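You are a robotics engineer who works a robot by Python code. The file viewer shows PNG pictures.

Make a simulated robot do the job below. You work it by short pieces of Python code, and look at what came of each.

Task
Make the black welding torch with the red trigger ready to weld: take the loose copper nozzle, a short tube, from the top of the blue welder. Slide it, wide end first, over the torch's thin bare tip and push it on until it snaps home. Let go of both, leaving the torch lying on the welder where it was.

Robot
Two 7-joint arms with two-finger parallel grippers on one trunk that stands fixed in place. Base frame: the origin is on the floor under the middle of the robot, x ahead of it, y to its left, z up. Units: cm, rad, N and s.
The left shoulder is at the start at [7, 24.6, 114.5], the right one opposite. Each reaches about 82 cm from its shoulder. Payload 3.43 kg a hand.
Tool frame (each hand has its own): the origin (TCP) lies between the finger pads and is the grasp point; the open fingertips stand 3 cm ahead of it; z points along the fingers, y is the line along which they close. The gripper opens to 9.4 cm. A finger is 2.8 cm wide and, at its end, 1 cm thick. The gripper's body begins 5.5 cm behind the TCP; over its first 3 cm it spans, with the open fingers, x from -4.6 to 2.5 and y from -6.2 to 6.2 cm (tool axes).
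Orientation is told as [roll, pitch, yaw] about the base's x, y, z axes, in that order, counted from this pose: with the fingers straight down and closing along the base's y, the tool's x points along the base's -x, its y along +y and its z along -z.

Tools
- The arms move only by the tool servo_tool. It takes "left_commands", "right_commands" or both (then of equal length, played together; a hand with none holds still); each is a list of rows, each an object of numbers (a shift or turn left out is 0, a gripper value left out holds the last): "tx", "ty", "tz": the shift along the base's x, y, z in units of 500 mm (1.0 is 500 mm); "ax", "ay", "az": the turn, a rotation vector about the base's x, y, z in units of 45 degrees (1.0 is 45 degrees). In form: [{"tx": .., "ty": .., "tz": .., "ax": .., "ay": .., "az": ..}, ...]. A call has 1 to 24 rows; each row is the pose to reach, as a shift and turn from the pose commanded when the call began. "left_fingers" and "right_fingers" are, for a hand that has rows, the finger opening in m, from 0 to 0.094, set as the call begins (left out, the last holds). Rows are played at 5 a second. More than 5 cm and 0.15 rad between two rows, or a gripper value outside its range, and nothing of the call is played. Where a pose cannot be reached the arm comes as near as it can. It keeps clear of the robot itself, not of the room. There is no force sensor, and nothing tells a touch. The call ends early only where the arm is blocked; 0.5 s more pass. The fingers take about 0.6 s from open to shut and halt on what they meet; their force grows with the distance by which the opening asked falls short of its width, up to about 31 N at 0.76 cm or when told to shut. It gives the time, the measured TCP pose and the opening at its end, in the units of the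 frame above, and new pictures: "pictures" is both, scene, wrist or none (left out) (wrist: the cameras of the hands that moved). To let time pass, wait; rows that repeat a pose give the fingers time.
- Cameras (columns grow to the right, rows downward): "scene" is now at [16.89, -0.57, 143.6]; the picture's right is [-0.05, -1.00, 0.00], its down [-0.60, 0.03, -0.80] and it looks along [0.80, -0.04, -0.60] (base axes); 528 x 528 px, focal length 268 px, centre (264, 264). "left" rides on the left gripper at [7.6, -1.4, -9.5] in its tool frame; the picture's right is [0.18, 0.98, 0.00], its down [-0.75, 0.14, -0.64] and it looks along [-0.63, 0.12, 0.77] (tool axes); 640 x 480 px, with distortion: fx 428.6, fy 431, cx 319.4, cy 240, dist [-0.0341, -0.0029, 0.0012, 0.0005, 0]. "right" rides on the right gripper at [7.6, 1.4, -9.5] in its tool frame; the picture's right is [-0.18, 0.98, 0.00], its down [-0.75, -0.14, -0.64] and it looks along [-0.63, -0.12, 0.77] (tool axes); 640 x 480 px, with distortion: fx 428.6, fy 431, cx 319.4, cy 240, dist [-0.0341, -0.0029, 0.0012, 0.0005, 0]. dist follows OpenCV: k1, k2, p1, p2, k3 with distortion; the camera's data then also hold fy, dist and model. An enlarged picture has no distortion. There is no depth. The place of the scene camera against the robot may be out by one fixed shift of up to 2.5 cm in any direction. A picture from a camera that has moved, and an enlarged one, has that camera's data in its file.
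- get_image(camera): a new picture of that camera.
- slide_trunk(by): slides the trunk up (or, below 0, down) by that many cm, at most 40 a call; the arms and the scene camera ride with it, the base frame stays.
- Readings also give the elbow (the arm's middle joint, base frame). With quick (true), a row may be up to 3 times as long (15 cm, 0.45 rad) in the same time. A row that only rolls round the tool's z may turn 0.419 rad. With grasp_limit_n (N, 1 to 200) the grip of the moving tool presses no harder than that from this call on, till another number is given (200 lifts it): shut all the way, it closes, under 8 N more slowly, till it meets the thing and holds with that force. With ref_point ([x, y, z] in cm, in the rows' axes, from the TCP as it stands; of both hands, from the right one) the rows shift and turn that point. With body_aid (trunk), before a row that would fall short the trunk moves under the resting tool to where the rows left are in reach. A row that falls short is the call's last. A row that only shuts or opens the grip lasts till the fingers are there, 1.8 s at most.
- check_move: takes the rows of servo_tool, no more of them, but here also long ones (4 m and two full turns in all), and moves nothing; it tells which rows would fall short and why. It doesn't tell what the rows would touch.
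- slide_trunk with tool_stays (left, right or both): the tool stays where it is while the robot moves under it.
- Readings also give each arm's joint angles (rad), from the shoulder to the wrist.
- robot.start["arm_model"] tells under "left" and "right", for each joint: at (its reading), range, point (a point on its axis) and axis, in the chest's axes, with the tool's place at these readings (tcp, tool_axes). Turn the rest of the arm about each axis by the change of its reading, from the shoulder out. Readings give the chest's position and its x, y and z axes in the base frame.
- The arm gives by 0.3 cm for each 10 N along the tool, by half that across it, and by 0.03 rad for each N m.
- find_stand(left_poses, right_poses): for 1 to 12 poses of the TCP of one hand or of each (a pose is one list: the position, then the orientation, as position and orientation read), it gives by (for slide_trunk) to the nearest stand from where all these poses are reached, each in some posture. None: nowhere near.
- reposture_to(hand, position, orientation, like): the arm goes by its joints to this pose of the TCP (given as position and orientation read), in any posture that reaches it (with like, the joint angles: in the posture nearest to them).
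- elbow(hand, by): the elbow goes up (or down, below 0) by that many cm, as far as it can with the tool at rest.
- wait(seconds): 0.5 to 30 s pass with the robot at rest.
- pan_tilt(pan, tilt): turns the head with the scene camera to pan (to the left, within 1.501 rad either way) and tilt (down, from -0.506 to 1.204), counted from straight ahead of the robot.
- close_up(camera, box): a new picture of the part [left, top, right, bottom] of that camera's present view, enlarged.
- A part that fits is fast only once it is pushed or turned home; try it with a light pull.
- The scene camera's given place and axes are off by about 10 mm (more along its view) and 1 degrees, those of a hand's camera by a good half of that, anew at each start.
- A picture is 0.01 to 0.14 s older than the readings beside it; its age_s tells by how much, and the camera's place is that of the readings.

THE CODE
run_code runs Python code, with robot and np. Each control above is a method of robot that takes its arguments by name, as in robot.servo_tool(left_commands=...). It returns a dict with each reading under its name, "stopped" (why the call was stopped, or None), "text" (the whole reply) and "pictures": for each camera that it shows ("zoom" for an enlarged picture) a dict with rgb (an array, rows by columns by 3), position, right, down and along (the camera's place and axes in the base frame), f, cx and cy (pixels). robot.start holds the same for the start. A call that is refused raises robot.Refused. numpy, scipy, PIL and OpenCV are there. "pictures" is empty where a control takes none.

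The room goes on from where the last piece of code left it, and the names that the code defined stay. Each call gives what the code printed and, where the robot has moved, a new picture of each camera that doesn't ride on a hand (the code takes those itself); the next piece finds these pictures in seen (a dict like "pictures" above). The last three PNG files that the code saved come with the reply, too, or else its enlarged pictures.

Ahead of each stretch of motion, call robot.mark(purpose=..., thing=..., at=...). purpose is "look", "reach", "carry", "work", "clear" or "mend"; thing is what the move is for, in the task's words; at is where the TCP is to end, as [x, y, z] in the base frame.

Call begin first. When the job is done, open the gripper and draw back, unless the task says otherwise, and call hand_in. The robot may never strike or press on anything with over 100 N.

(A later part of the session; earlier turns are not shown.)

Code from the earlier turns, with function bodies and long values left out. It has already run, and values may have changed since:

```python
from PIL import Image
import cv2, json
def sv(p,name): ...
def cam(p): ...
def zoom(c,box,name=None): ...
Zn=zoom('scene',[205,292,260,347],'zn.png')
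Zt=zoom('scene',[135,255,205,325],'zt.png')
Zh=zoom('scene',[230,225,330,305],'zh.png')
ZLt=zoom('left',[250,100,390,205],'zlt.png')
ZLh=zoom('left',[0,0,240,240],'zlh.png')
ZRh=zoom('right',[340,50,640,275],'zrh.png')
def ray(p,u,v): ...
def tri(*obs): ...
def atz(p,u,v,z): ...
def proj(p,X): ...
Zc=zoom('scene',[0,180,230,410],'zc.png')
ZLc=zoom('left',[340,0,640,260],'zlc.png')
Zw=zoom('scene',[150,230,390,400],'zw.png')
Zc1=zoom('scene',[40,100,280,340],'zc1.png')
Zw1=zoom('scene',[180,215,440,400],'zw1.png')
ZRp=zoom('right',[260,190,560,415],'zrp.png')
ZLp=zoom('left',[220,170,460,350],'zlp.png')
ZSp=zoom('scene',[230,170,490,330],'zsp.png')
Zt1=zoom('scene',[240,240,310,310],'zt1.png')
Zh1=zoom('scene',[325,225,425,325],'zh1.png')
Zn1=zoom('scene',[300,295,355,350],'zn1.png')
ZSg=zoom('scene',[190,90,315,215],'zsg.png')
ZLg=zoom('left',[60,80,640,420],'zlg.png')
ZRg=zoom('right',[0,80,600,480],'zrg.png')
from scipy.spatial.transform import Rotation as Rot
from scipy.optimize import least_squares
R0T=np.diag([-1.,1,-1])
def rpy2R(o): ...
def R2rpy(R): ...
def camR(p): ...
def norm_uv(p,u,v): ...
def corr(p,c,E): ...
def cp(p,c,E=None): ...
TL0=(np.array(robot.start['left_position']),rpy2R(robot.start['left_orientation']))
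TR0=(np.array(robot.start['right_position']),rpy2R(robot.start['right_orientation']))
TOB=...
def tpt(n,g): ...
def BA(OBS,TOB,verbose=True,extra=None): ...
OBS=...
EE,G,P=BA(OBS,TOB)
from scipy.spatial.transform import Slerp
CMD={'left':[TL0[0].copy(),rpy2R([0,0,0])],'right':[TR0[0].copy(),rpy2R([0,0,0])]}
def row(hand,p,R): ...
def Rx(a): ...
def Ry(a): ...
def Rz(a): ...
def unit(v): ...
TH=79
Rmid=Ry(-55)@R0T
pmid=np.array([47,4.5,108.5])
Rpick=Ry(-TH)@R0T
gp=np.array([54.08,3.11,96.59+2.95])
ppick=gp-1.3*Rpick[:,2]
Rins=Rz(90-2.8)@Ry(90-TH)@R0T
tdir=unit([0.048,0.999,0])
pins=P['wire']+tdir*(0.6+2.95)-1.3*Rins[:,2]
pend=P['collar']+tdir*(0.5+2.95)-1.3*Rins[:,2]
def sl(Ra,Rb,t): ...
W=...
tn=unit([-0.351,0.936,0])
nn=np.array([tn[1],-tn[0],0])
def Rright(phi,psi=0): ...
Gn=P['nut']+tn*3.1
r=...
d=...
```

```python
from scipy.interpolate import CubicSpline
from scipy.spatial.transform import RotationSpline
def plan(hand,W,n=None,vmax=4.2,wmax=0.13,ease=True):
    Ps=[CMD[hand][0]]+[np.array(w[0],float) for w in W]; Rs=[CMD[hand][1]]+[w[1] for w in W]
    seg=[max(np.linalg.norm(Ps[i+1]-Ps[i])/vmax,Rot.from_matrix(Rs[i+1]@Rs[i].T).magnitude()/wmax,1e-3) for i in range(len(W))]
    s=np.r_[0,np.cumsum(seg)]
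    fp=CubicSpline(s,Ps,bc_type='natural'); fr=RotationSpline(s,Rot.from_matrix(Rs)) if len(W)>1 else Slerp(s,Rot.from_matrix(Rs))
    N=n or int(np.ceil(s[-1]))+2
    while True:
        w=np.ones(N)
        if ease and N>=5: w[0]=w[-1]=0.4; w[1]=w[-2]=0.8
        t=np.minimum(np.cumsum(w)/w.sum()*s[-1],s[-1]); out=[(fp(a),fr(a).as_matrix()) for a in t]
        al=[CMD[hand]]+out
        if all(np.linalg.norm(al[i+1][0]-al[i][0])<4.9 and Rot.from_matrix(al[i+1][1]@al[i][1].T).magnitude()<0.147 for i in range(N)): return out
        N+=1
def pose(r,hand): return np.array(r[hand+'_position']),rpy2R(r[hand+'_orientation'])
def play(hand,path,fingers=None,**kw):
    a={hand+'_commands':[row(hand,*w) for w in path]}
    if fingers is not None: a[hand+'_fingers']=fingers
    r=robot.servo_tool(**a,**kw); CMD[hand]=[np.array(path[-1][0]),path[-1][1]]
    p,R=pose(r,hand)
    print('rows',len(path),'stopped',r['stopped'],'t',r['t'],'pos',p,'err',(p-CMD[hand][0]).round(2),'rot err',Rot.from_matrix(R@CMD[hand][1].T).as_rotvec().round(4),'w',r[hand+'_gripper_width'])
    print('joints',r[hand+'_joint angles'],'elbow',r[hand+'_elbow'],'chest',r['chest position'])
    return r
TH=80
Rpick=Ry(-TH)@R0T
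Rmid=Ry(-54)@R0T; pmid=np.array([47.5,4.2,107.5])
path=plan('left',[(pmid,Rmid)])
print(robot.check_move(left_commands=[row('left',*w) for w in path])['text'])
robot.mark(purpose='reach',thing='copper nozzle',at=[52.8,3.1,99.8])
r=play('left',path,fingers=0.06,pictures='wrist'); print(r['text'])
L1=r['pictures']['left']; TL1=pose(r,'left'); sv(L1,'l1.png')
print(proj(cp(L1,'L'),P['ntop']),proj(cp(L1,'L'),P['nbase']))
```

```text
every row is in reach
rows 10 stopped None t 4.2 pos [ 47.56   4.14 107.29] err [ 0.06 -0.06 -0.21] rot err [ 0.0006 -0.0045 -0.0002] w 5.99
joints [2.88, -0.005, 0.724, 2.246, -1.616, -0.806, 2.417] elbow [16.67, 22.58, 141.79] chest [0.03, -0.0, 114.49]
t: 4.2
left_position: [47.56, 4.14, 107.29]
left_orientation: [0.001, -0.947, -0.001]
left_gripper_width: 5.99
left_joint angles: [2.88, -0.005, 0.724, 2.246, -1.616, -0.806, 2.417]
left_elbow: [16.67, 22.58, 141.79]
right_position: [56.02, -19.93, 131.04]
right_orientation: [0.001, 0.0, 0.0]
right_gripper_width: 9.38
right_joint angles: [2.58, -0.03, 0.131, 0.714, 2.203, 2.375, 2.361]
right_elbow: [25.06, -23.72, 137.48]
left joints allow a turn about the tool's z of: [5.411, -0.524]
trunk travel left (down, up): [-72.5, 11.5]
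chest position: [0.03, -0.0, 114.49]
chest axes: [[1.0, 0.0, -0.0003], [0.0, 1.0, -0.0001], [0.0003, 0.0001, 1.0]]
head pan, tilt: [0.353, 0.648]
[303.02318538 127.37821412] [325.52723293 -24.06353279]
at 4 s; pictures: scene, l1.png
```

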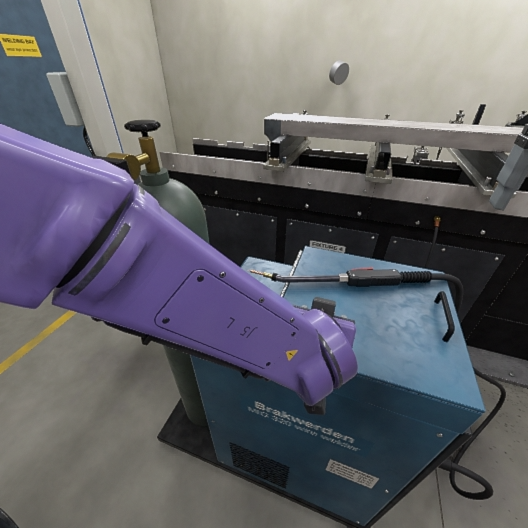

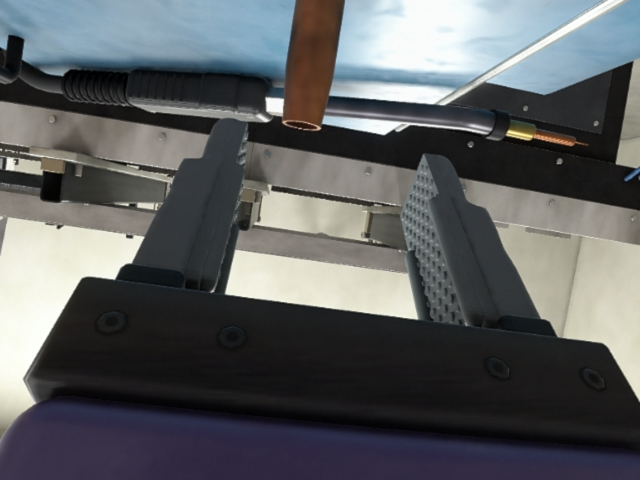

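```python
A1=zoom('left',[220,0,400,150],'a1.png')
A2=zoom('left',[440,70,610,190],'a2.png')
print(cam(A1))
for nm in ('ntop','nut','fs'): print(nm,proj(cp(A1,'L'),P[nm]).round(1))
for nm in ('wire','tip','brass','collar','bend'): print(nm,proj(cp(A2,'L'),P[nm]).round(1))
W=[(ppick,Rpick),(ppick+[0,1,5],Rpick),(np.array([58,17,109]),sl(Rpick,Rins,.45)),(pins+[-2,0,4],sl(Rpick,Rins,.95)),(pins,Rins),(pend,Rins)]
r=robot.check_move(left_commands=[row('left',*w) for w in W]); print(r['text'])
```

```text
{'position': [35.37, 2.65, 106.59], 'right': [-0.1082, 0.9831, -0.1473], 'down': [-0.0801, 0.1391, 0.987], 'along': [0.9909, 0.1187, 0.0637], 'f': 1346.8, 'cx': 350.3, 'cy': 761.8, 'age_s': 0.047}
ntop [298.6 408.7]
nut [260.2 347.4]
fs [132.8 385.6]
wire [550.5 297.2]
tip [494.3 285.4]
brass [337.3 252.4]
collar [208.1 231.6]
bend [108.  210.7]
every row is in reach
at 4 s; pictures: scene, a1.png, a2.png
```

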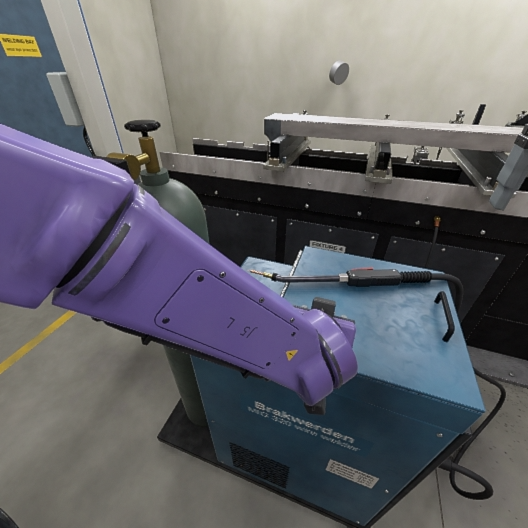

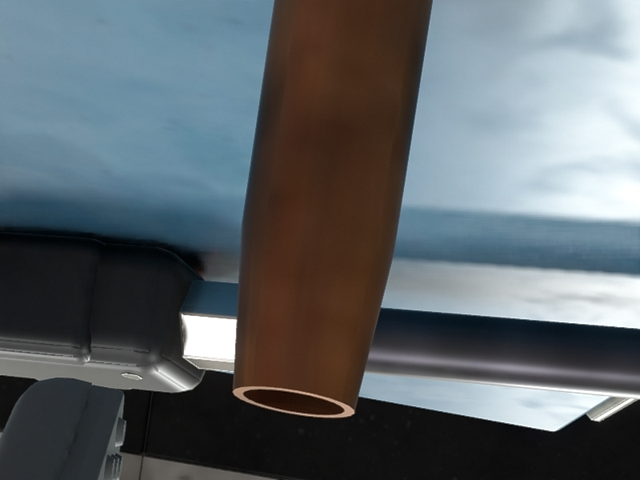

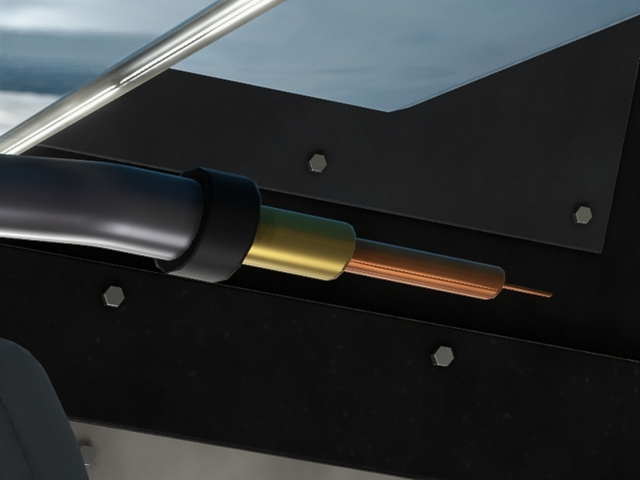

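```python
OBS+=[('ntop','L',A1,294,402,2),('fs','L',A1,131,376,2),('FL','L',A1,555,431,3),('hinge','L',A1,595,416,4),
('wire','L',A2,551,295,2),('tip','L',A2,495,284,3),('brass','L',A2,341,252,3),('collar','L',A2,209,225,3),('LFL','L',A2,389,111,4)]
EE,G,P=BA(OBS,TOB)
d=P['bend']-P['nut']; print('neck dir',d/np.linalg.norm(d),np.linalg.norm(d))
d=P['wire']-P['collar']; print('tip dir',d/np.linalg.norm(d),np.linalg.norm(d))
```

```text
cost 14.904159731179261 222
S [ 0.0077  0.0119  0.002  -0.4899  0.4933 -0.3769] [0.0036 0.0034 0.0025 0.2511 0.6256 0.4957]
L [ 1.400e-03  1.000e-04 -2.500e-03 -3.408e-01  3.656e-01 -7.493e-01] [0.003  0.0028 0.0027 0.0438 0.0865 0.0779]
R [ 0.0053 -0.0041  0.     -0.4948 -0.2288  0.8532] [0.004  0.0031 0.0036 0.0364 0.0863 0.0814]
shift [-0.6198 -1.0672 -0.927 ] [0.213  0.2767 0.7886]
g [ 2.34 -6.23  2.13  3.88  1.31  3.01]
rs [ 77.94 -10.5   99.8 ] [0.23 0.13 0.2 ]
fs [72.34 -0.72 99.81] [0.16 0.1  0.1 ]
wire [66.97 26.78 98.17] [0.11 0.13 0.12]
tip [66.89 25.36 98.18] [0.13 0.13 0.13]
brass [66.73 21.55 98.15] [0.13 0.11 0.12]
ntop [ 54.09   3.05 103.22] [0.12 0.05 0.07]
nbase [54.09  3.05 96.42] [0.13 0.06 0.15]
FL [86.69 14.54 96.36] [0.28 0.16 0.16]
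FR [ 86.59 -24.56  96.4 ] [0.38 0.23 0.21]
NL [47.14 14.5  96.41] [0.23 0.17 0.21]
NR [ 47.07 -24.48  96.42] [0.32 0.26 0.21]
LFL [86.32 34.22 87.77] [0.41 0.3  0.3 ]
hinge [83.9  15.29 96.08] [0.32 0.17 0.22]
p1 [148.05 -10.36  69.84] [1.91 0.37 1.11]
p2 [147.98 -21.21  69.84] [1.92 0.43 1.11]
p3 [147.96 -43.44  69.84] [1.94 0.67 1.11]
p0 [148.13  11.85  69.84] [1.9  0.5  1.11]
lab [147.4    1.92  61.96] [2.1  0.42 1.38]
gl1 [57.92 44.13 99.91] [0.2  0.27 0.29]
gl2 [57.9  44.15 87.98] [0.21 0.28 0.38]
nut [71.64  2.56 98.49] [0.4  0.17 0.38]
collar [66.62 18.46 98.14] [0.13 0.11 0.12]
bend [66.54 16.15 98.14] [0.31 0.14 0.39]
big []
neck dir [-0.35073688  0.9361667  -0.02399067] 14.520883681467987
tip dir [0.04165303 0.99912637 0.00339499] 8.328135620392976
at 4 s; pictures: none, as the robot has not moved
```

```python
gp=P['nbase']+[0,0,2.95]; ppick=gp-1.3*Rpick[:,2]+[-0.04,0.04,0.15]
path=plan('left',[(ppick,Rpick)],n=8)
robot.mark(purpose='reach',thing='copper nozzle',at=ppick.round(1).tolist())
r=play('left',path,pictures='wrist')
L2=r['pictures']['left']; TL2=pose(r,'left'); sv(L2,'l2.png')
print(proj(cp(L2,'L'),P['ntop']),proj(cp(L2,'L'),P['nbase']))
print('nozzle in tool',(TL2[1].T@(P['ntop']-TL2[0])).round(2),(TL2[1].T@(P['nbase']-TL2[0])).round(2))
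```

```text
rows 8 stopped None t 6.4 pos [52.84  3.   99.89] err [ 0.07 -0.09  0.15] rot err [-0.0028  0.0012  0.0022] w 5.99
joints [2.154, 0.08, 0.75, 2.103, -2.15, -1.77, 3.012] elbow [32.5, 24.98, 128.74] chest [-0.01, -0.05, 114.45]
[308.0808417 286.3918742] [348.14632863  99.67809979]
nozzle in tool [-3.49  0.04  0.65] [3.2  0.06 1.84]
at 6 s; pictures: scene, l2.png
```

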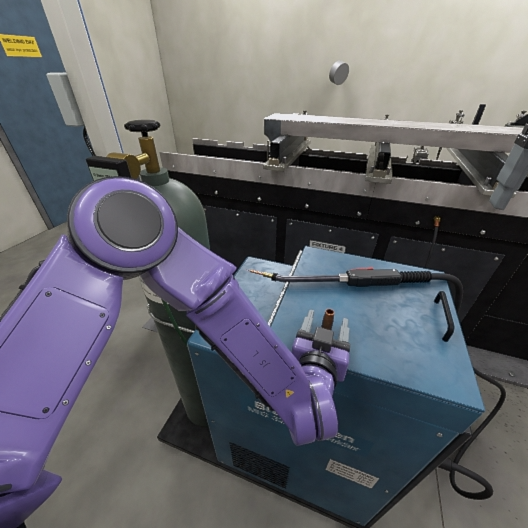

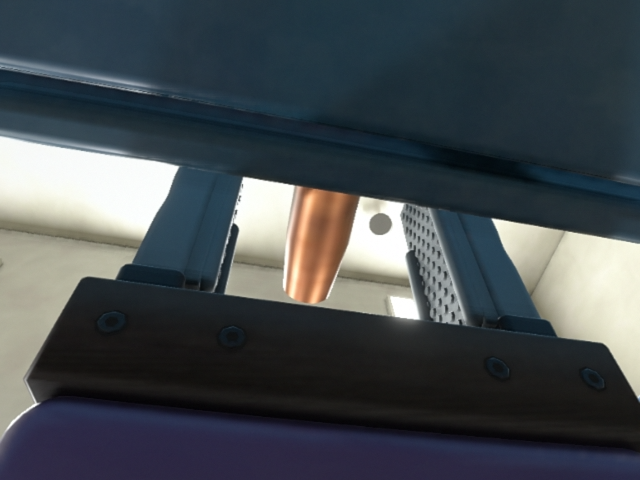

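```python
robot.mark(purpose='reach',thing='copper nozzle',at=ppick.round(1).tolist())
r=play('left',[tuple(CMD['left'])],fingers=0.0,pictures='wrist')
L3=r['pictures']['left']; TL3=pose(r,'left'); sv(L3,'l3.png')
Nw=TL3[1].T@(P['nbase']-TL3[0]); Nn=TL3[1].T@(P['ntop']-TL3[0]); Nw[1]=Nn[1]=0
print('nozzle in tool',Nw.round(2),Nn.round(2))
Zg=zoom('scene',[290,290,370,370],'zg.png')
tdir=unit(P['wire']-P['collar']); tdir[2]=0; tdir=unit(tdir)
Rins=Rz(90-np.degrees(np.arctan2(tdir[0],tdir[1])))@Ry(90-TH)@R0T
print('axis',(Rins@unit(Nn-Nw)).round(3),tdir.round(3))
pins=P['wire']+tdir*0.7-Rins@Nw; print(pins)
```

```text
rows 1 stopped None t 7.6 pos [52.82  3.05 99.87] err [ 0.05 -0.04  0.13] rot err [-0.0037  0.0002  0.0013] w 2.16
joints [2.155, 0.08, 0.749, 2.105, -2.15, -1.773, 3.016] elbow [32.37, 24.9, 128.52] chest [0.02, -0.01, 114.45]
nozzle in tool [3.18 0.   1.86] [-3.52  0.    0.67]
axis [0.042 0.999 0.001] [0.042 0.999 0.   ]
[67.14013153 30.93469116 99.44643556]
at 8 s; pictures: scene, l3.png, zg.png
```

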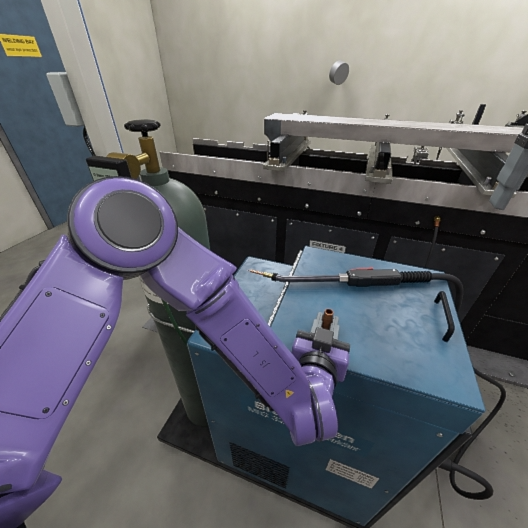

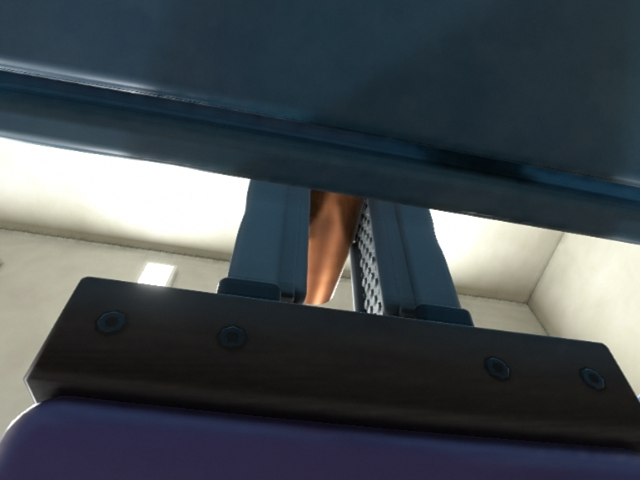

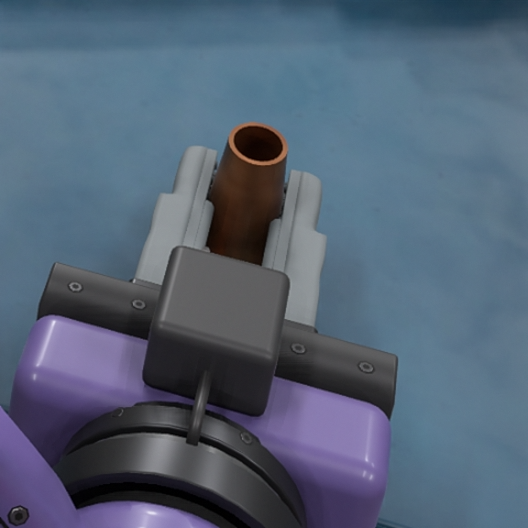

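```python
def handpts(side='left',w=2.2):
    s=-1 if side=='left' else 1
    pts=[(x,y,z) for x in (-2.5,2.5) for y in (-5,5) for z in (-5.5,-11.5)]
    pts+=[(-4.6,y,z) for y in (-1.7,1.7) for z in (-5.5,-9.5)]
    pts+=[(x,y*(w/2+1),3) for x in (-1.4,1.4) for y in (-1,1)]
    pts+=[(8+dx,s*1.4+dy,-10.5+dz) for dx in (-2.6,2.6) for dy in (-2.3,2.3) for dz in (-3,2.6)]
    pts+=[(4.2*np.cos(a),4.2*np.sin(a),z) for a in np.arange(0,6.28,.785) for z in (-15,-19,-23)]
    return np.array(pts,float)
def dbox(p,lo,hi): return np.linalg.norm(np.maximum(np.maximum(np.array(lo)-p,p-np.array(hi)),0),axis=-1)
def dseg(p,a,b):
    t=np.clip((p-a)@(b-a)/((b-a)@(b-a)),0,1); return np.linalg.norm(p-a-t[:,None]*(b-a),axis=-1)
def clear(q):
    return dict(top=dbox(q,[47.1,-24.5,0],[86.6,15.8,96.4]).min(),low=dbox(q,[47.1,14,0],[86.6,34.3,88]).min(),
      cyl=(dseg(q,np.array([67,50,0.]),np.array([67,50,110.]))-10.7).min(),reg=dbox(q,[50,45,118],[71,55,136]).min(),
      hose=dseg(q,np.array([53,50,122.]),np.array([51,35,82.])).min(),
      torch=min((dseg(q,P['wire'],P['bend'])-.5).min(),(dseg(q,P['nut'],P['bend'])-.8).min()))
p0=CMD['left'][0]
W=[(p0+[0.2,1.0,4.5],sl(Rpick,Rins,.07)),(np.array([56.5,14,108]),sl(Rpick,Rins,.45)),(np.array([64.3,28,104.5]),sl(Rpick,Rins,.88)),(pins,Rins)]
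path=plan('left',W,wmax=0.125)
hp=np.r_[handpts(),[Nw+[0,0,1.2],Nw-[0,0,1.2],Nn]]
for p,R in path:
    print(p.round(1),R[:,2].round(2),{k:round(float(v),1) for k,v in clear(p+hp@R.T).items()})
print(robot.check_move(left_commands=[row('left',*w) for w in path])['text'])
```

```text
[ 52.8   3.4 101.3] [ 0.98  0.02 -0.2 ] {'top': 1.2, 'low': 11.9, 'cyl': 35.0, 'reg': 39.0, 'hose': 31.7, 'torch': 13.3}
[ 53.    4.1 104.2] [ 0.96  0.06 -0.26] {'top': 3.9, 'low': 14.0, 'cyl': 34.2, 'reg': 37.6, 'hose': 32.5, 'torch': 13.6}
[ 53.2   5.1 106.7] [ 0.94  0.11 -0.33] {'top': 5.3, 'low': 16.3, 'cyl': 33.0, 'reg': 36.1, 'hose': 33.1, 'torch': 14.1}
[ 53.6   6.3 108.2] [ 0.9   0.14 -0.41] {'top': 7.1, 'low': 18.1, 'cyl': 31.5, 'reg': 34.6, 'hose': 33.0, 'torch': 14.2}
[ 54.1   7.7 108.9] [ 0.86  0.17 -0.48] {'top': 8.3, 'low': 18.1, 'cyl': 30.0, 'reg': 33.2, 'hose': 32.2, 'torch': 14.0}
[ 54.6   9.3 108.9] [ 0.81  0.2  -0.55] {'top': 8.3, 'low': 17.6, 'cyl': 28.3, 'reg': 31.8, 'hose': 30.7, 'torch': 13.3}
[ 55.3  11.  108.6] [ 0.76  0.21 -0.62] {'top': 8.0, 'low': 16.9, 'cyl': 26.5, 'reg': 30.2, 'hose': 28.9, 'torch': 12.3}
[ 56.   12.8 108.2] [ 0.7   0.21 -0.68] {'top': 7.6, 'low': 16.2, 'cyl': 24.7, 'reg': 28.6, 'hose': 27.1, 'torch': 11.2}
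[ 56.8  14.7 107.9] [ 0.63  0.21 -0.75] {'top': 7.4, 'low': 15.8, 'cyl': 22.7, 'reg': 26.9, 'hose': 25.3, 'torch': 10.0}
[ 57.6  16.7 107.8] [ 0.56  0.2  -0.8 ] {'top': 7.4, 'low': 15.8, 'cyl': 20.8, 'reg': 25.1, 'hose': 23.6, 'torch': 9.0}
[ 58.6  18.7 107.9] [ 0.49  0.18 -0.85] {'top': 7.6, 'low': 15.9, 'cyl': 18.5, 'reg': 23.0, 'hose': 22.0, 'torch': 8.3}
[ 59.5  20.6 107.8] [ 0.42  0.15 -0.9 ] {'top': 8.1, 'low': 16.0, 'cyl': 16.2, 'reg': 20.9, 'hose': 20.5, 'torch': 8.1}
[ 60.6  22.6 107.6] [ 0.35  0.11 -0.93] {'top': 8.7, 'low': 15.9, 'cyl': 14.0, 'reg': 18.7, 'hose': 18.9, 'torch': 7.4}
[ 61.7  24.4 107.2] [ 0.27  0.07 -0.96] {'top': 9.4, 'low': 15.6, 'cyl': 11.6, 'reg': 16.4, 'hose': 17.4, 'torch': 6.5}
[ 62.9  26.2 106.2] [ 0.2   0.02 -0.98] {'top': 9.9, 'low': 14.8, 'cyl': 9.2, 'reg': 14.3, 'hose': 15.9, 'torch': 5.2}
[ 64.2  27.8 104.7] [ 0.13 -0.03 -0.99] {'top': 10.3, 'low': 13.4, 'cyl': 7.0, 'reg': 12.3, 'hose': 14.7, 'torch': 3.4}
[ 65.5  29.3 102.6] [ 0.07 -0.1  -0.99] {'top': 10.6, 'low': 11.3, 'cyl': 4.7, 'reg': 9.4, 'hose': 13.8, 'torch': 1.4}
[ 66.6  30.4 100.5] [ 0.02 -0.15 -0.99] {'top': 11.1, 'low': 9.3, 'cyl': 3.0, 'reg': 7.1, 'hose': 13.3, 'torch': 0.1}
[67.1 30.9 99.4] [-0.01 -0.17 -0.98] {'top': 11.5, 'low': 8.2, 'cyl': 2.1, 'reg': 5.9, 'hose': 13.2, 'torch': 0.8}
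every row is in reach
at 8 s; pictures: scene
```

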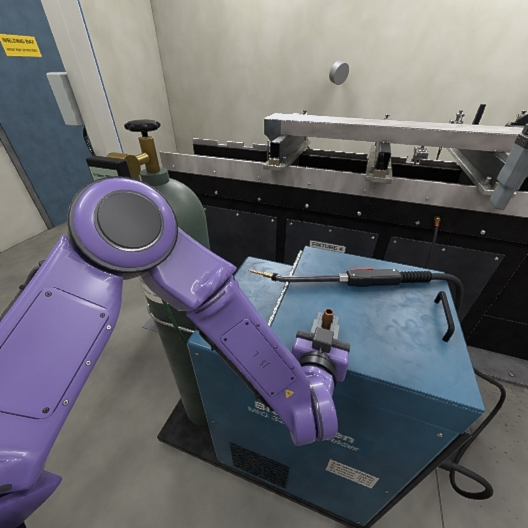

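```python
W=[(p0+[0.0,1.0,4.5],sl(Rpick,Rins,.07)),(np.array([56.5,15,107.5]),sl(Rpick,Rins,.45)),(np.array([64.3,29.6,103.5]),sl(Rpick,Rins,.88)),(pins,Rins)]
path=plan('left',W,wmax=0.125)
cl=[clear(p+hp@R.T) for p,R in path]
print({k:round(float(min(c[k] for c in cl)),1) for k in cl[0]}); print([p.round(1).tolist() for p,R in path[-4:]])
t=robot.check_move(left_commands=[row('left',*w) for w in path])['text']; print(t)
assert 'every row' in t and min(c['cyl'] for c in cl)>1.8 and min(c['torch'] for c in cl)>0.5
robot.mark(purpose='carry',thing='copper nozzle',at=pins.round(1).tolist())
r=play('left',path,pictures='wrist'); print(r['text'])
L4=r['pictures']['left']; TL4=pose(r,'left'); sv(L4,'l4.png')
Zs4=zoom('scene',[215,235,305,325],'zs4.png')
```

```text
{'top': 1.2, 'low': 8.2, 'cyl': 2.1, 'reg': 5.9, 'hose': 12.9, 'torch': 0.3}
[[64.2, 29.5, 103.7], [65.5, 30.3, 101.9], [66.6, 30.7, 100.3], [67.1, 30.9, 99.4]]
every row is in reach
Traceback (most recent call last):
  File "code20", line 7, in <module>
    assert 'every row' in t and min(c['cyl'] for c in cl)>1.8 and min(c['torch'] for c in cl)>0.5
           ^^^^^^^^^^^^^^^^^^^^^^^^^^^^^^^^^^^^^^^^^^^^^^^^^^^^^^^^^^^^^^^^^^^^^^^^^^^^^^^^^^^^^^
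AssertionError
at 8 s; pictures: scene
```

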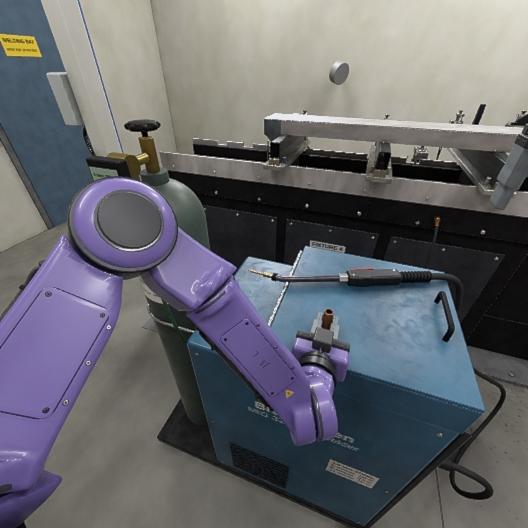

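```python
robot.mark(purpose='carry',thing='copper nozzle',at=pins.round(1).tolist())
r=play('left',path,pictures='wrist'); print(r['text'])
L4=r['pictures']['left']; TL4=pose(r,'left'); sv(L4,'l4.png')
Zs4=zoom('scene',[215,235,305,325],'zs4.png')
```

```text
rows 19 stopped None t 11.8 pos [67.14 30.84 99.37] err [-0.   -0.09 -0.08] rot err [ 0.0054 -0.0022  0.0022] w 2.16
joints [1.81, 0.463, 1.031, 0.654, -0.377, -1.782, 2.182] elbow [33.81, 35.49, 119.43] chest [0.05, -0.0, 114.47]
t: 11.8
left_position: [67.14, 30.84, 99.37]
left_orientation: [-0.002, 0.169, 1.531]
left_gripper_width: 2.16
left_joint angles: [1.81, 0.463, 1.031, 0.654, -0.377, -1.782, 2.182]
left_elbow: [33.81, 35.49, 119.43]
right_position: [56.01, -20.1, 130.98]
right_orientation: [0.001, 0.0, 0.0]
right_gripper_width: 9.38
right_joint angles: [2.58, -0.03, 0.131, 0.714, 2.203, 2.377, 2.361]
right_elbow: [25.04, -23.36, 137.43]
left joints allow a turn about the tool's z of: [5.411, -0.873]
trunk travel left (down, up): [-72.5, 11.5]
chest position: [0.05, -0.0, 114.47]
chest axes: [[1.0, 0.0, -0.0005], [0.0, 1.0, -0.0001], [0.0005, 0.0001, 1.0]]
head pan, tilt: [0.353, 0.648]
at 12 s; pictures: scene, l4.png, zs4.png
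```

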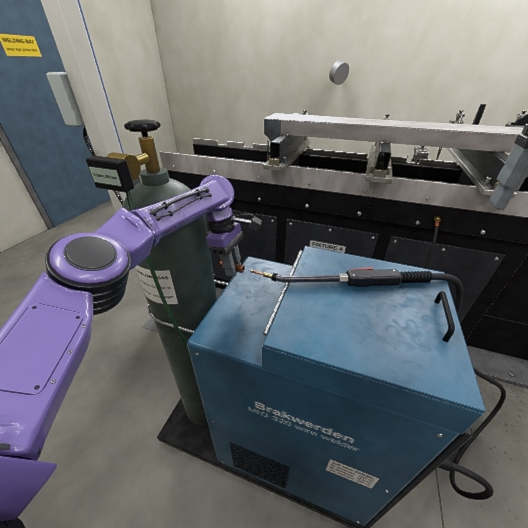

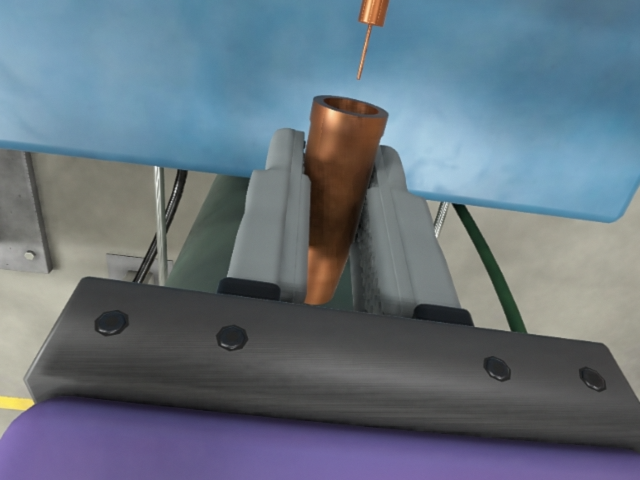

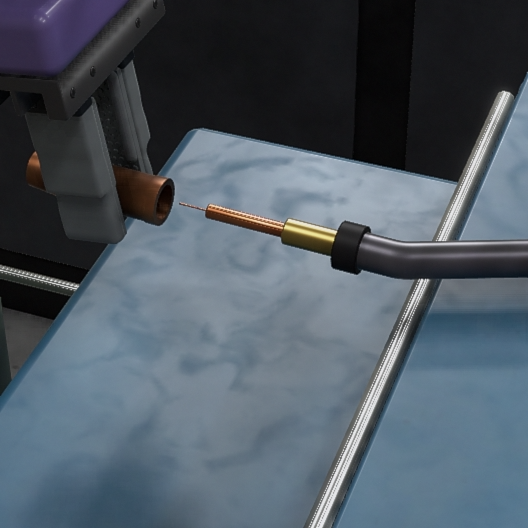

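```python
tn=unit((P['bend']-P['nut'])*[1,1,0]); nn=np.array([tn[1],-tn[0],0])
PHI=25
Rn=Rright(PHI); Gn=P['nut']+tn*3.3; Gn[2]=98.2
pn=Gn-2.25*Rn[:,2]; ppre=pn-6.0*Rn[:,2]
pR=CMD['right'][0]
W=[(pR*0.35+ppre*0.65+[-1,0,2.5],sl(CMD['right'][1],Rn,.7)),(ppre,Rn)]
path=plan('right',W,wmax=0.135)
hpr=handpts('right',3.4)
cl=[clear(p+hpr@R.T) for p,R in path]
print({k:round(float(min(c[k] for c in cl)),1) for k in cl[0]})
t=robot.check_move(right_commands=[row('right',*w) for w in path]+[row('right',pn,Rn)])['text']; print(len(path),t)
assert 'every row' in t
robot.mark(purpose='reach',thing='welding torch',at=pn.round(1).tolist())
r=play('right',path,fingers=0.034,pictures='wrist')
R1=r['pictures']['right']; TR1=pose(r,'right'); sv(R1,'r1.png')
for nm in ('nut','bend','collar','wire','fs'): print(nm,proj(cp(R1,'R'),P[nm]).round(1))
```

```text
{'top': 5.4, 'low': 16.3, 'cyl': 30.9, 'reg': 37.1, 'hose': 37.1, 'torch': 4.9}
17 every row is in reach
rows 17 stopped None t 15.7 pos [ 67.04   4.27 105.55] err [-0.17 -0.15 -0.13] rot err [ 0.0002 -0.0006  0.0007] w 3.43
joints [2.128, -0.187, 0.672, 0.866, 2.218, 1.098, 1.618] elbow [32.17, -17.2, 127.65] chest [0.01, -0.02, 114.53]
nut [307.8  41.4]
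bend [360.6 300.6]
collar [351.7 320.8]
wire [326.3 375.5]
fs [280.6 -60.3]
at 16 s; pictures: scene, r1.png
```

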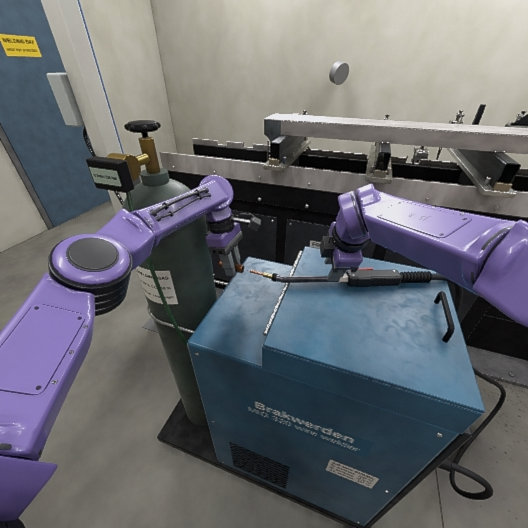

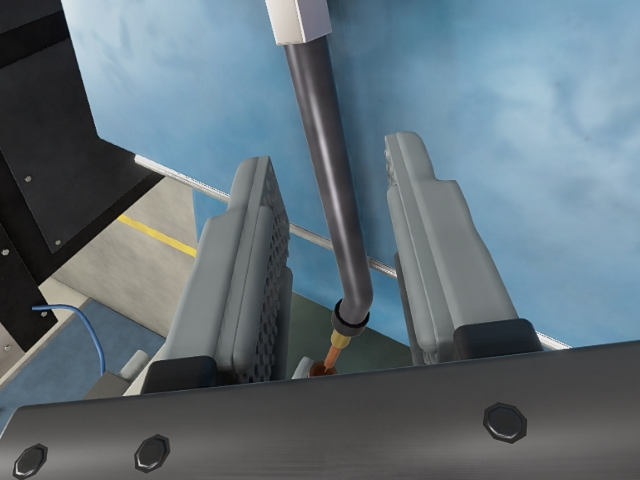

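```python
B1=zoom('right',[240,0,400,120],'b1.png')
B2=zoom('right',[280,270,420,390],'b2.png')
Zr=zoom('scene',[295,230,385,320],'zr.png')
for nm in ('nut',): print(nm,proj(cp(B1,'R'),P[nm]).round(1))
for nm in ('bend','collar','brass','tip','wire'): print(nm,proj(cp(B2,'R'),P[nm]).round(1))
def ray_line(p,u,v,a,d):
    o,r_=ray(p,u,v); n=np.cross(r_,d); n/=np.linalg.norm(n)
    t=np.linalg.solve(np.c_[r_,-d,n],a-o); return o+r_*t[0],t[2],n
dn=unit(P['bend']-P['nut'])
for u,v in ((400,311),(400,374),(600,326),(600,387)):
    X,e,n=ray_line(cp(A1,'L'),u,v,P['nut'],dn); print(X.round(2),round(e,2),n.round(2))
```

```text
nut [272.  167.8]
bend [362.1 121.8]
collar [326.3 202. ]
brass [284.3 294.5]
tip [239.8 390.4]
wire [224.5 420.7]
[70.03  6.03 97.4 ] 1.04 [0.25 0.12 0.96]
[70.36  6.31 98.91] -0.53 [0.21 0.1  0.97]
[68.24 10.87 97.35] 0.96 [0.25 0.12 0.96]
[68.52 11.2  98.76] -0.5 [0.21 0.1  0.97]
at 16 s; pictures: b1.png, b2.png, zr.png
```

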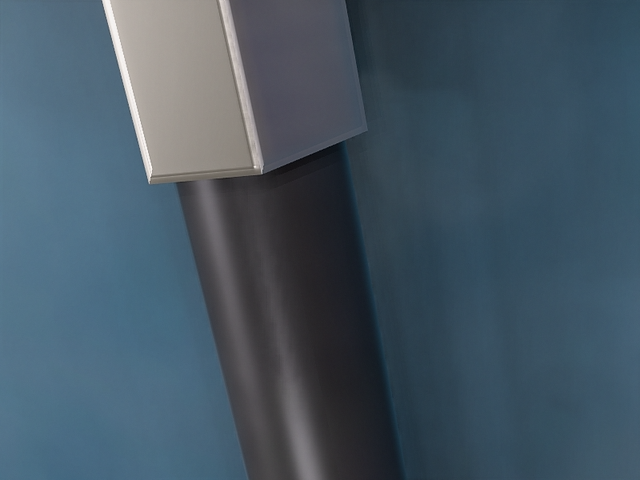

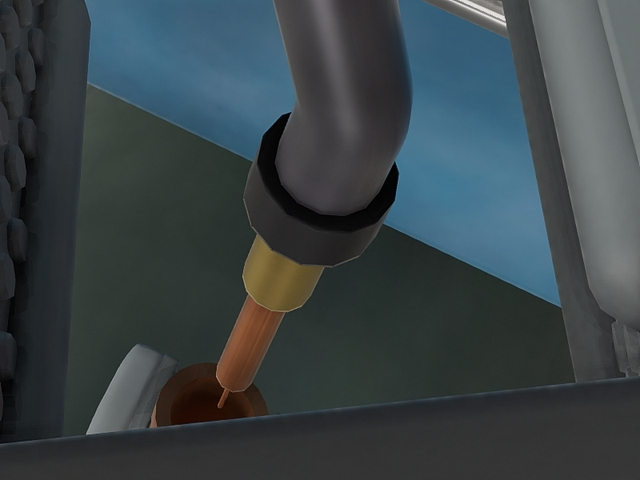

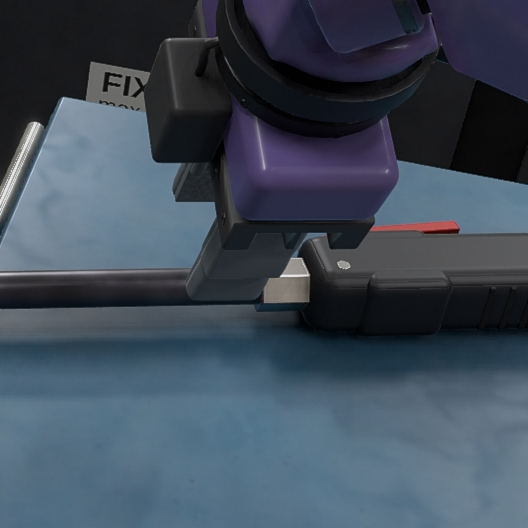

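```python
OBS+=[('wire','R',B2,220,407,3),('tip','R',B2,234,377,4),('brass','R',B2,275,282,4),('collar','R',B2,321,195,5),('nut','R',B1,258,157,6),
('wire','L',L4,359.5,78,1.5),('tip','L',L4,371,22,2),('FL','R',R1,98,137,2),('hinge','R',R1,136,158,2)]
ex=lambda P:[(P['nut'][2]-P['collar'][2])/0.08,(P['bend'][2]-P['collar'][2])/0.03]
EE,G,P=BA(OBS,TOB,extra=ex)
for (a,b) in (((178,182),(345,143)),((248,478),(406,460))):
    o,d1=ray(cp(B1,'R'),*a); _,d2=ray(cp(B1,'R'),*b); d=unit(d1+d2); X=o+d*(98.12-o[2])/d[2]
    print('neck pt',X.round(2),'in tool',(TR1[1].T@(X-TR1[0])).round(2),'rel Gn',(Rn.T@(X-Gn)).round(2))
```

```text
cost 23.891631200407787 242
S [ 0.0109  0.0074 -0.0019 -0.5905  0.576  -0.4917] [0.0027 0.0022 0.002  0.2264 0.6477 0.5065]
L [ 0.0008  0.0026 -0.0055 -0.4168  0.3716 -0.7902] [0.0021 0.0018 0.002  0.0369 0.0757 0.0623]
R [-4.000e-04 -2.000e-03 -4.000e-03 -4.948e-01 -2.621e-01  8.465e-01] [0.0025 0.0018 0.0028 0.0308 0.0774 0.0727]
shift [-0.5617 -1.4537 -1.0359] [0.1648 0.2464 0.8138]
g [ 2.24 -6.19  2.18  3.96  1.3   3.01]
rs [ 78.09 -10.45  99.87] [0.18 0.09 0.17]
fs [72.46 -0.72 99.83] [0.14 0.07 0.09]
wire [66.91 26.8  98.14] [0.06 0.06 0.08]
tip [66.86 25.37 98.14] [0.05 0.06 0.09]
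brass [66.81 21.59 98.08] [0.07 0.07 0.08]
ntop [ 54.14   2.99 103.22] [0.1  0.04 0.06]
nbase [54.14  2.99 96.41] [0.11 0.05 0.13]
FL [86.91 14.64 96.34] [0.19 0.12 0.13]
FR [ 87.01 -24.51  96.4 ] [0.33 0.19 0.2 ]
NL [47.11 14.37 96.41] [0.22 0.17 0.2 ]
NR [ 47.28 -24.61  96.41] [0.29 0.25 0.2 ]
LFL [86.52 34.42 87.61] [0.41 0.25 0.28]
hinge [84.14 15.38 96.02] [0.2  0.13 0.16]
p1 [149.58  -9.97  69.46] [1.44 0.24 0.86]
p2 [149.57 -20.94  69.46] [1.44 0.27 0.86]
p3 [149.71 -43.43  69.45] [1.46 0.46 0.86]
p0 [149.51  12.47  69.46] [1.43 0.36 0.86]
lab [148.77   2.42  61.56] [1.74 0.31 1.17]
gl1 [57.9  44.25 99.76] [0.18 0.24 0.29]
gl2 [57.89 44.27 87.78] [0.19 0.24 0.38]
nut [71.92  2.71 98.18] [0.09 0.08 0.11]
collar [66.63 18.48 98.14] [0.07 0.07 0.08]
bend [66.58 16.16 98.14] [0.15 0.12 0.09]
big [('f--', 'R', [0.2, -2.2])]
neck pt [71.9   2.79 98.12] in tool [ 3.09 -0.5   8.44] rel Gn [ 3.17 -0.26  0.21]
neck pt [70.72  5.69 98.12] in tool [-0.03 -0.43  8.4 ] rel Gn [ 0.05 -0.19  0.18]
at 16 s; pictures: none, as the robot has not moved
```

```python
tn=unit((P['bend']-P['nut'])*[1,1,0]); nn=np.array([tn[1],-tn[0],0]); Rn=Rright(PHI)
Gn=np.array([70.73,5.69,98.13]); pn=Gn-2.35*Rn[:,2]
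path=plan('right',[(pn+[0.08,0.07,0.06],Rn)],n=6)
robot.mark(purpose='reach',thing='welding torch',at=pn.round(1).tolist())
r=play('right',path,fingers=0.024,pictures='wrist')
R2=r['pictures']['right']; TR2=pose(r,'right'); sv(R2,'r2.png')
print('neck in tool',(TR2[1].T@(Gn-TR2[0])).round(2))
Zr2=zoom('scene',[295,240,375,320],'zr2.png')
```

```text
rows 6 stopped None t 17.4 pos [ 69.75   5.34 100.17] err [-0.14 -0.05 -0.15] rot err [0.0008 0.0061 0.0022] w 2.43
joints [1.883, -0.284, 0.649, 0.552, 2.187, 1.145, 1.504] elbow [33.5, -14.77, 120.72] chest [0.01, 0.01, 114.54]
neck in tool [ 0.04 -0.09  2.29]
at 17 s; pictures: scene, r2.png, zr2.png
```

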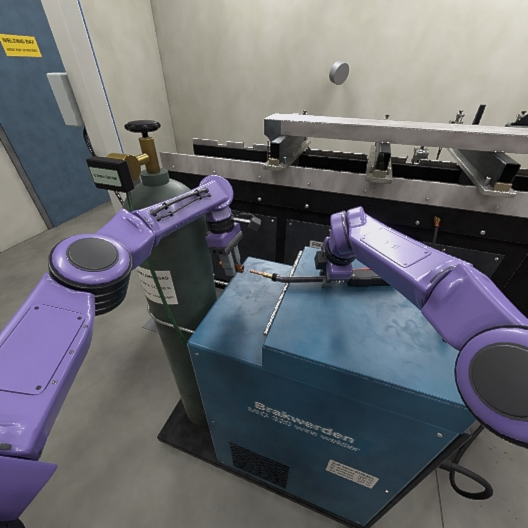

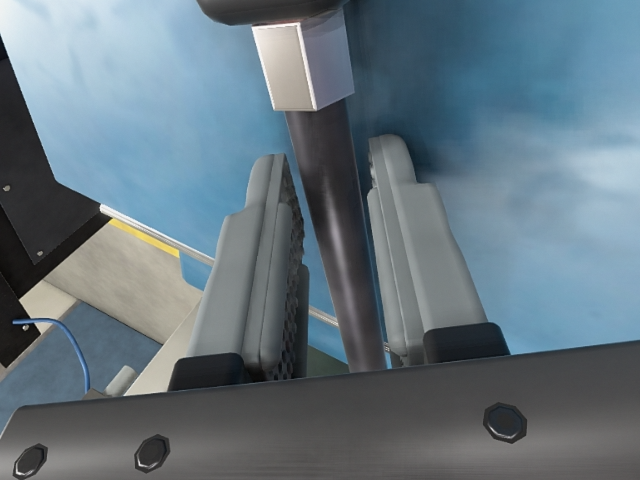

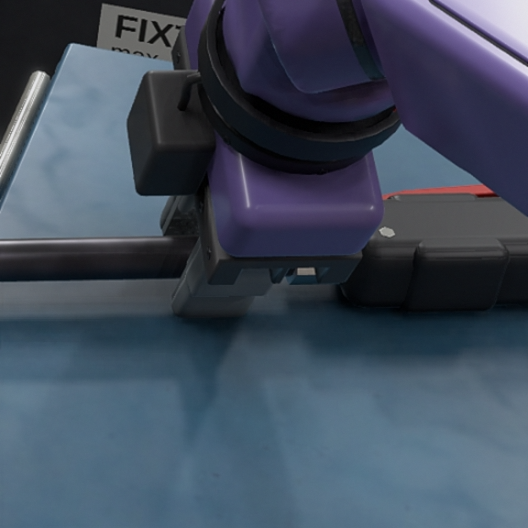

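```python
robot.mark(purpose='reach',thing='welding torch',at=pn.round(1).tolist())
r=play('right',[tuple(CMD['right'])],fingers=0.0,pictures='wrist')
R3=r['pictures']['right']; TR3=pose(r,'right'); sv(R3,'r3.png')
TL5=pose(r,'left'); print(TL5[0],R2rpy(TL5[1]))
C1=zoom('left',[270,0,450,135],'c1.png')
C2=zoom('scene',[215,245,285,290],'c2.png')
for nm in ('tip','wire'): print(nm,proj(cp(C1,'L'),P[nm]).round(1),proj(cp(C2,'S'),P[nm]).round(1))
for nm in ('brass','collar'): print(nm,proj(cp(C2,'S'),P[nm]).round(1))
for X in (Nw,Nn):
    X=TL5[0]+TL5[1]@X; print(X.round(2),proj(cp(C1,'L'),X).round(1),proj(cp(C2,'S'),X).round(1))
```

```text
rows 1 stopped None t 18.1 pos [ 69.74   5.35 100.17] err [-0.15 -0.04 -0.15] rot err [ 0.0019 -0.0021  0.0002] w 1.64
joints [1.89, -0.279, 0.651, 0.567, 2.187, 1.129, 1.517] elbow [33.69, -15.07, 120.95] chest [-0.0, -0.0, 114.53]
[67.14 31.04 99.39] [-1.000e-03  1.760e-01  1.531e+00]
tip [379.3  53.6] [268.3 292.5]
wire [334.3 253.3] [231.9 283.1]
brass [367.5 317.7]
collar [450.5 339. ]
[67.   27.59 98.12] [303.9 352.5] [212.6 277.4]
[67.27 34.38 98.11] [ 156.  1012.8] [ 46.6 234.4]
at 18 s; pictures: scene, r3.png, c1.png, c2.png
```

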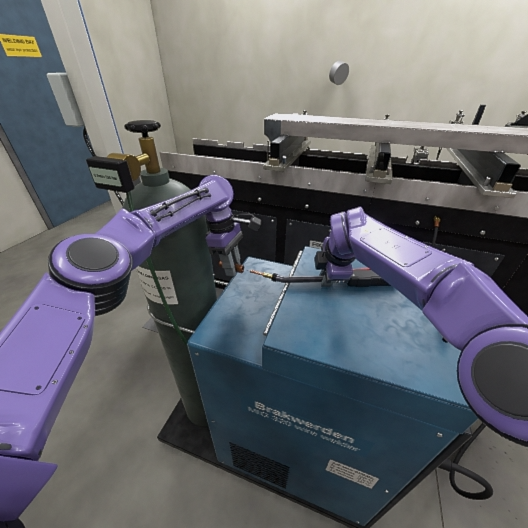

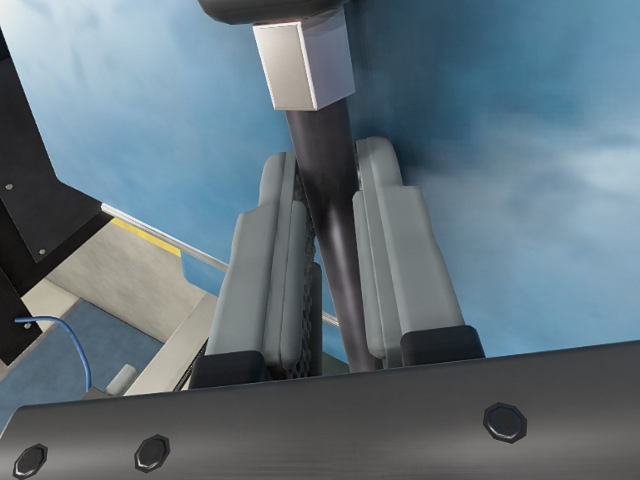

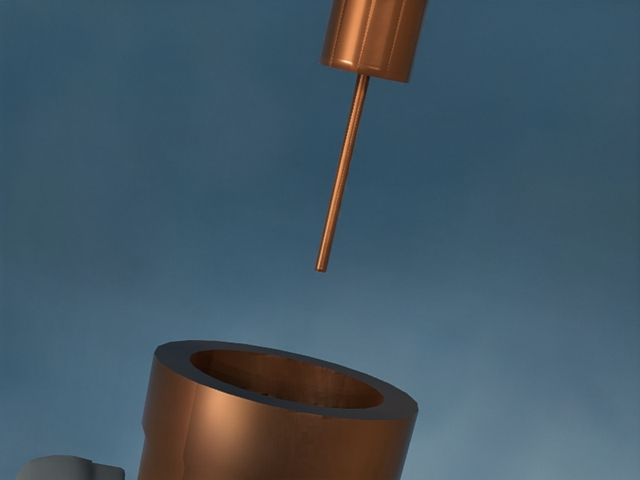

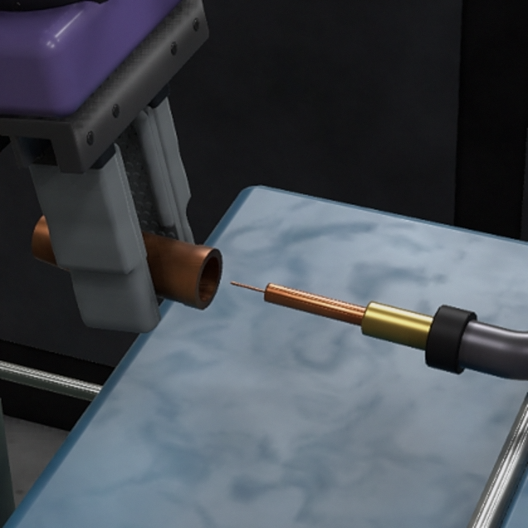

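```python
cL=cp(C1,'L'); cS=cp(C2,'S')
w_,e1=tri((cL,321,271),(cS,231,283)); t_,e2=tri((cL,366,68),(cS,268,293)); m_,e3=tri((cL,287,380),(cS,209.5,279))
print('wire',w_,e1,'tip',t_,e2,'mouth',m_,e3)
tdir=unit(P['wire']-P['collar']); print('tdir',tdir.round(4)); ax=TL5[1]@unit(Nn-Nw); print('nozzle axis',ax.round(4))
off=m_-w_; print('axial',off@tdir,'lateral',(off-(off@tdir)*tdir).round(3))
def draw_cyl(im,c,a,d,prof,col):
    u=unit(np.cross(d,[0,0,1])); v=np.cross(d,u)
    for s,rr in prof:
        pts=np.array([proj(c,a+d*s+rr*(np.cos(t)*u+np.sin(t)*v)) for t in np.linspace(0,2*np.pi,60)])
        cv2.polylines(im,[np.round(pts*16).astype(np.int32)],True,col,1,cv2.LINE_AA,4)
NP=[(0,1.17),(0,.86),(0.9,1.17),(1.2,1.08),(3,1.08),(4.6,1.08),(6.8,.87)]
TP=[(0,.05),(-1.43,.33),(-5.2,.33),(-5.2,.58),(-7.8,.58),(-7.8,1.08),(-8.8,1.08)]
D1=zoom('left',[200,0,480,320]); D2=zoom('scene',[212,232,292,312])
for nm,p,c in (('d1.png',D1,'L'),('d2.png',D2,'S')):
    im=p['rgb'].copy(); c=cp(p,c)
    draw_cyl(im,c,m_,ax,NP,(0,255,0)); draw_cyl(im,c,w_,tdir,TP,(255,0,255))
    Image.fromarray(im).resize((im.shape[1]*2,im.shape[0]*2),Image.BICUBIC).save(nm)
```

```text
wire [66.99 26.91 98.06] [0.04, 0.04] tip [66.93 25.45 98.04] [0.03, 0.03] mouth [67.09 27.81 97.94] [0.05, 0.05]
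tdir [ 3.400e-02  9.994e-01 -5.000e-04]
nozzle axis [ 3.960e-02  9.992e-01 -8.000e-04]
axial 0.9029467650432991 lateral [ 0.069 -0.002 -0.12 ]
at 18 s; pictures: d1.png, d2.png
```

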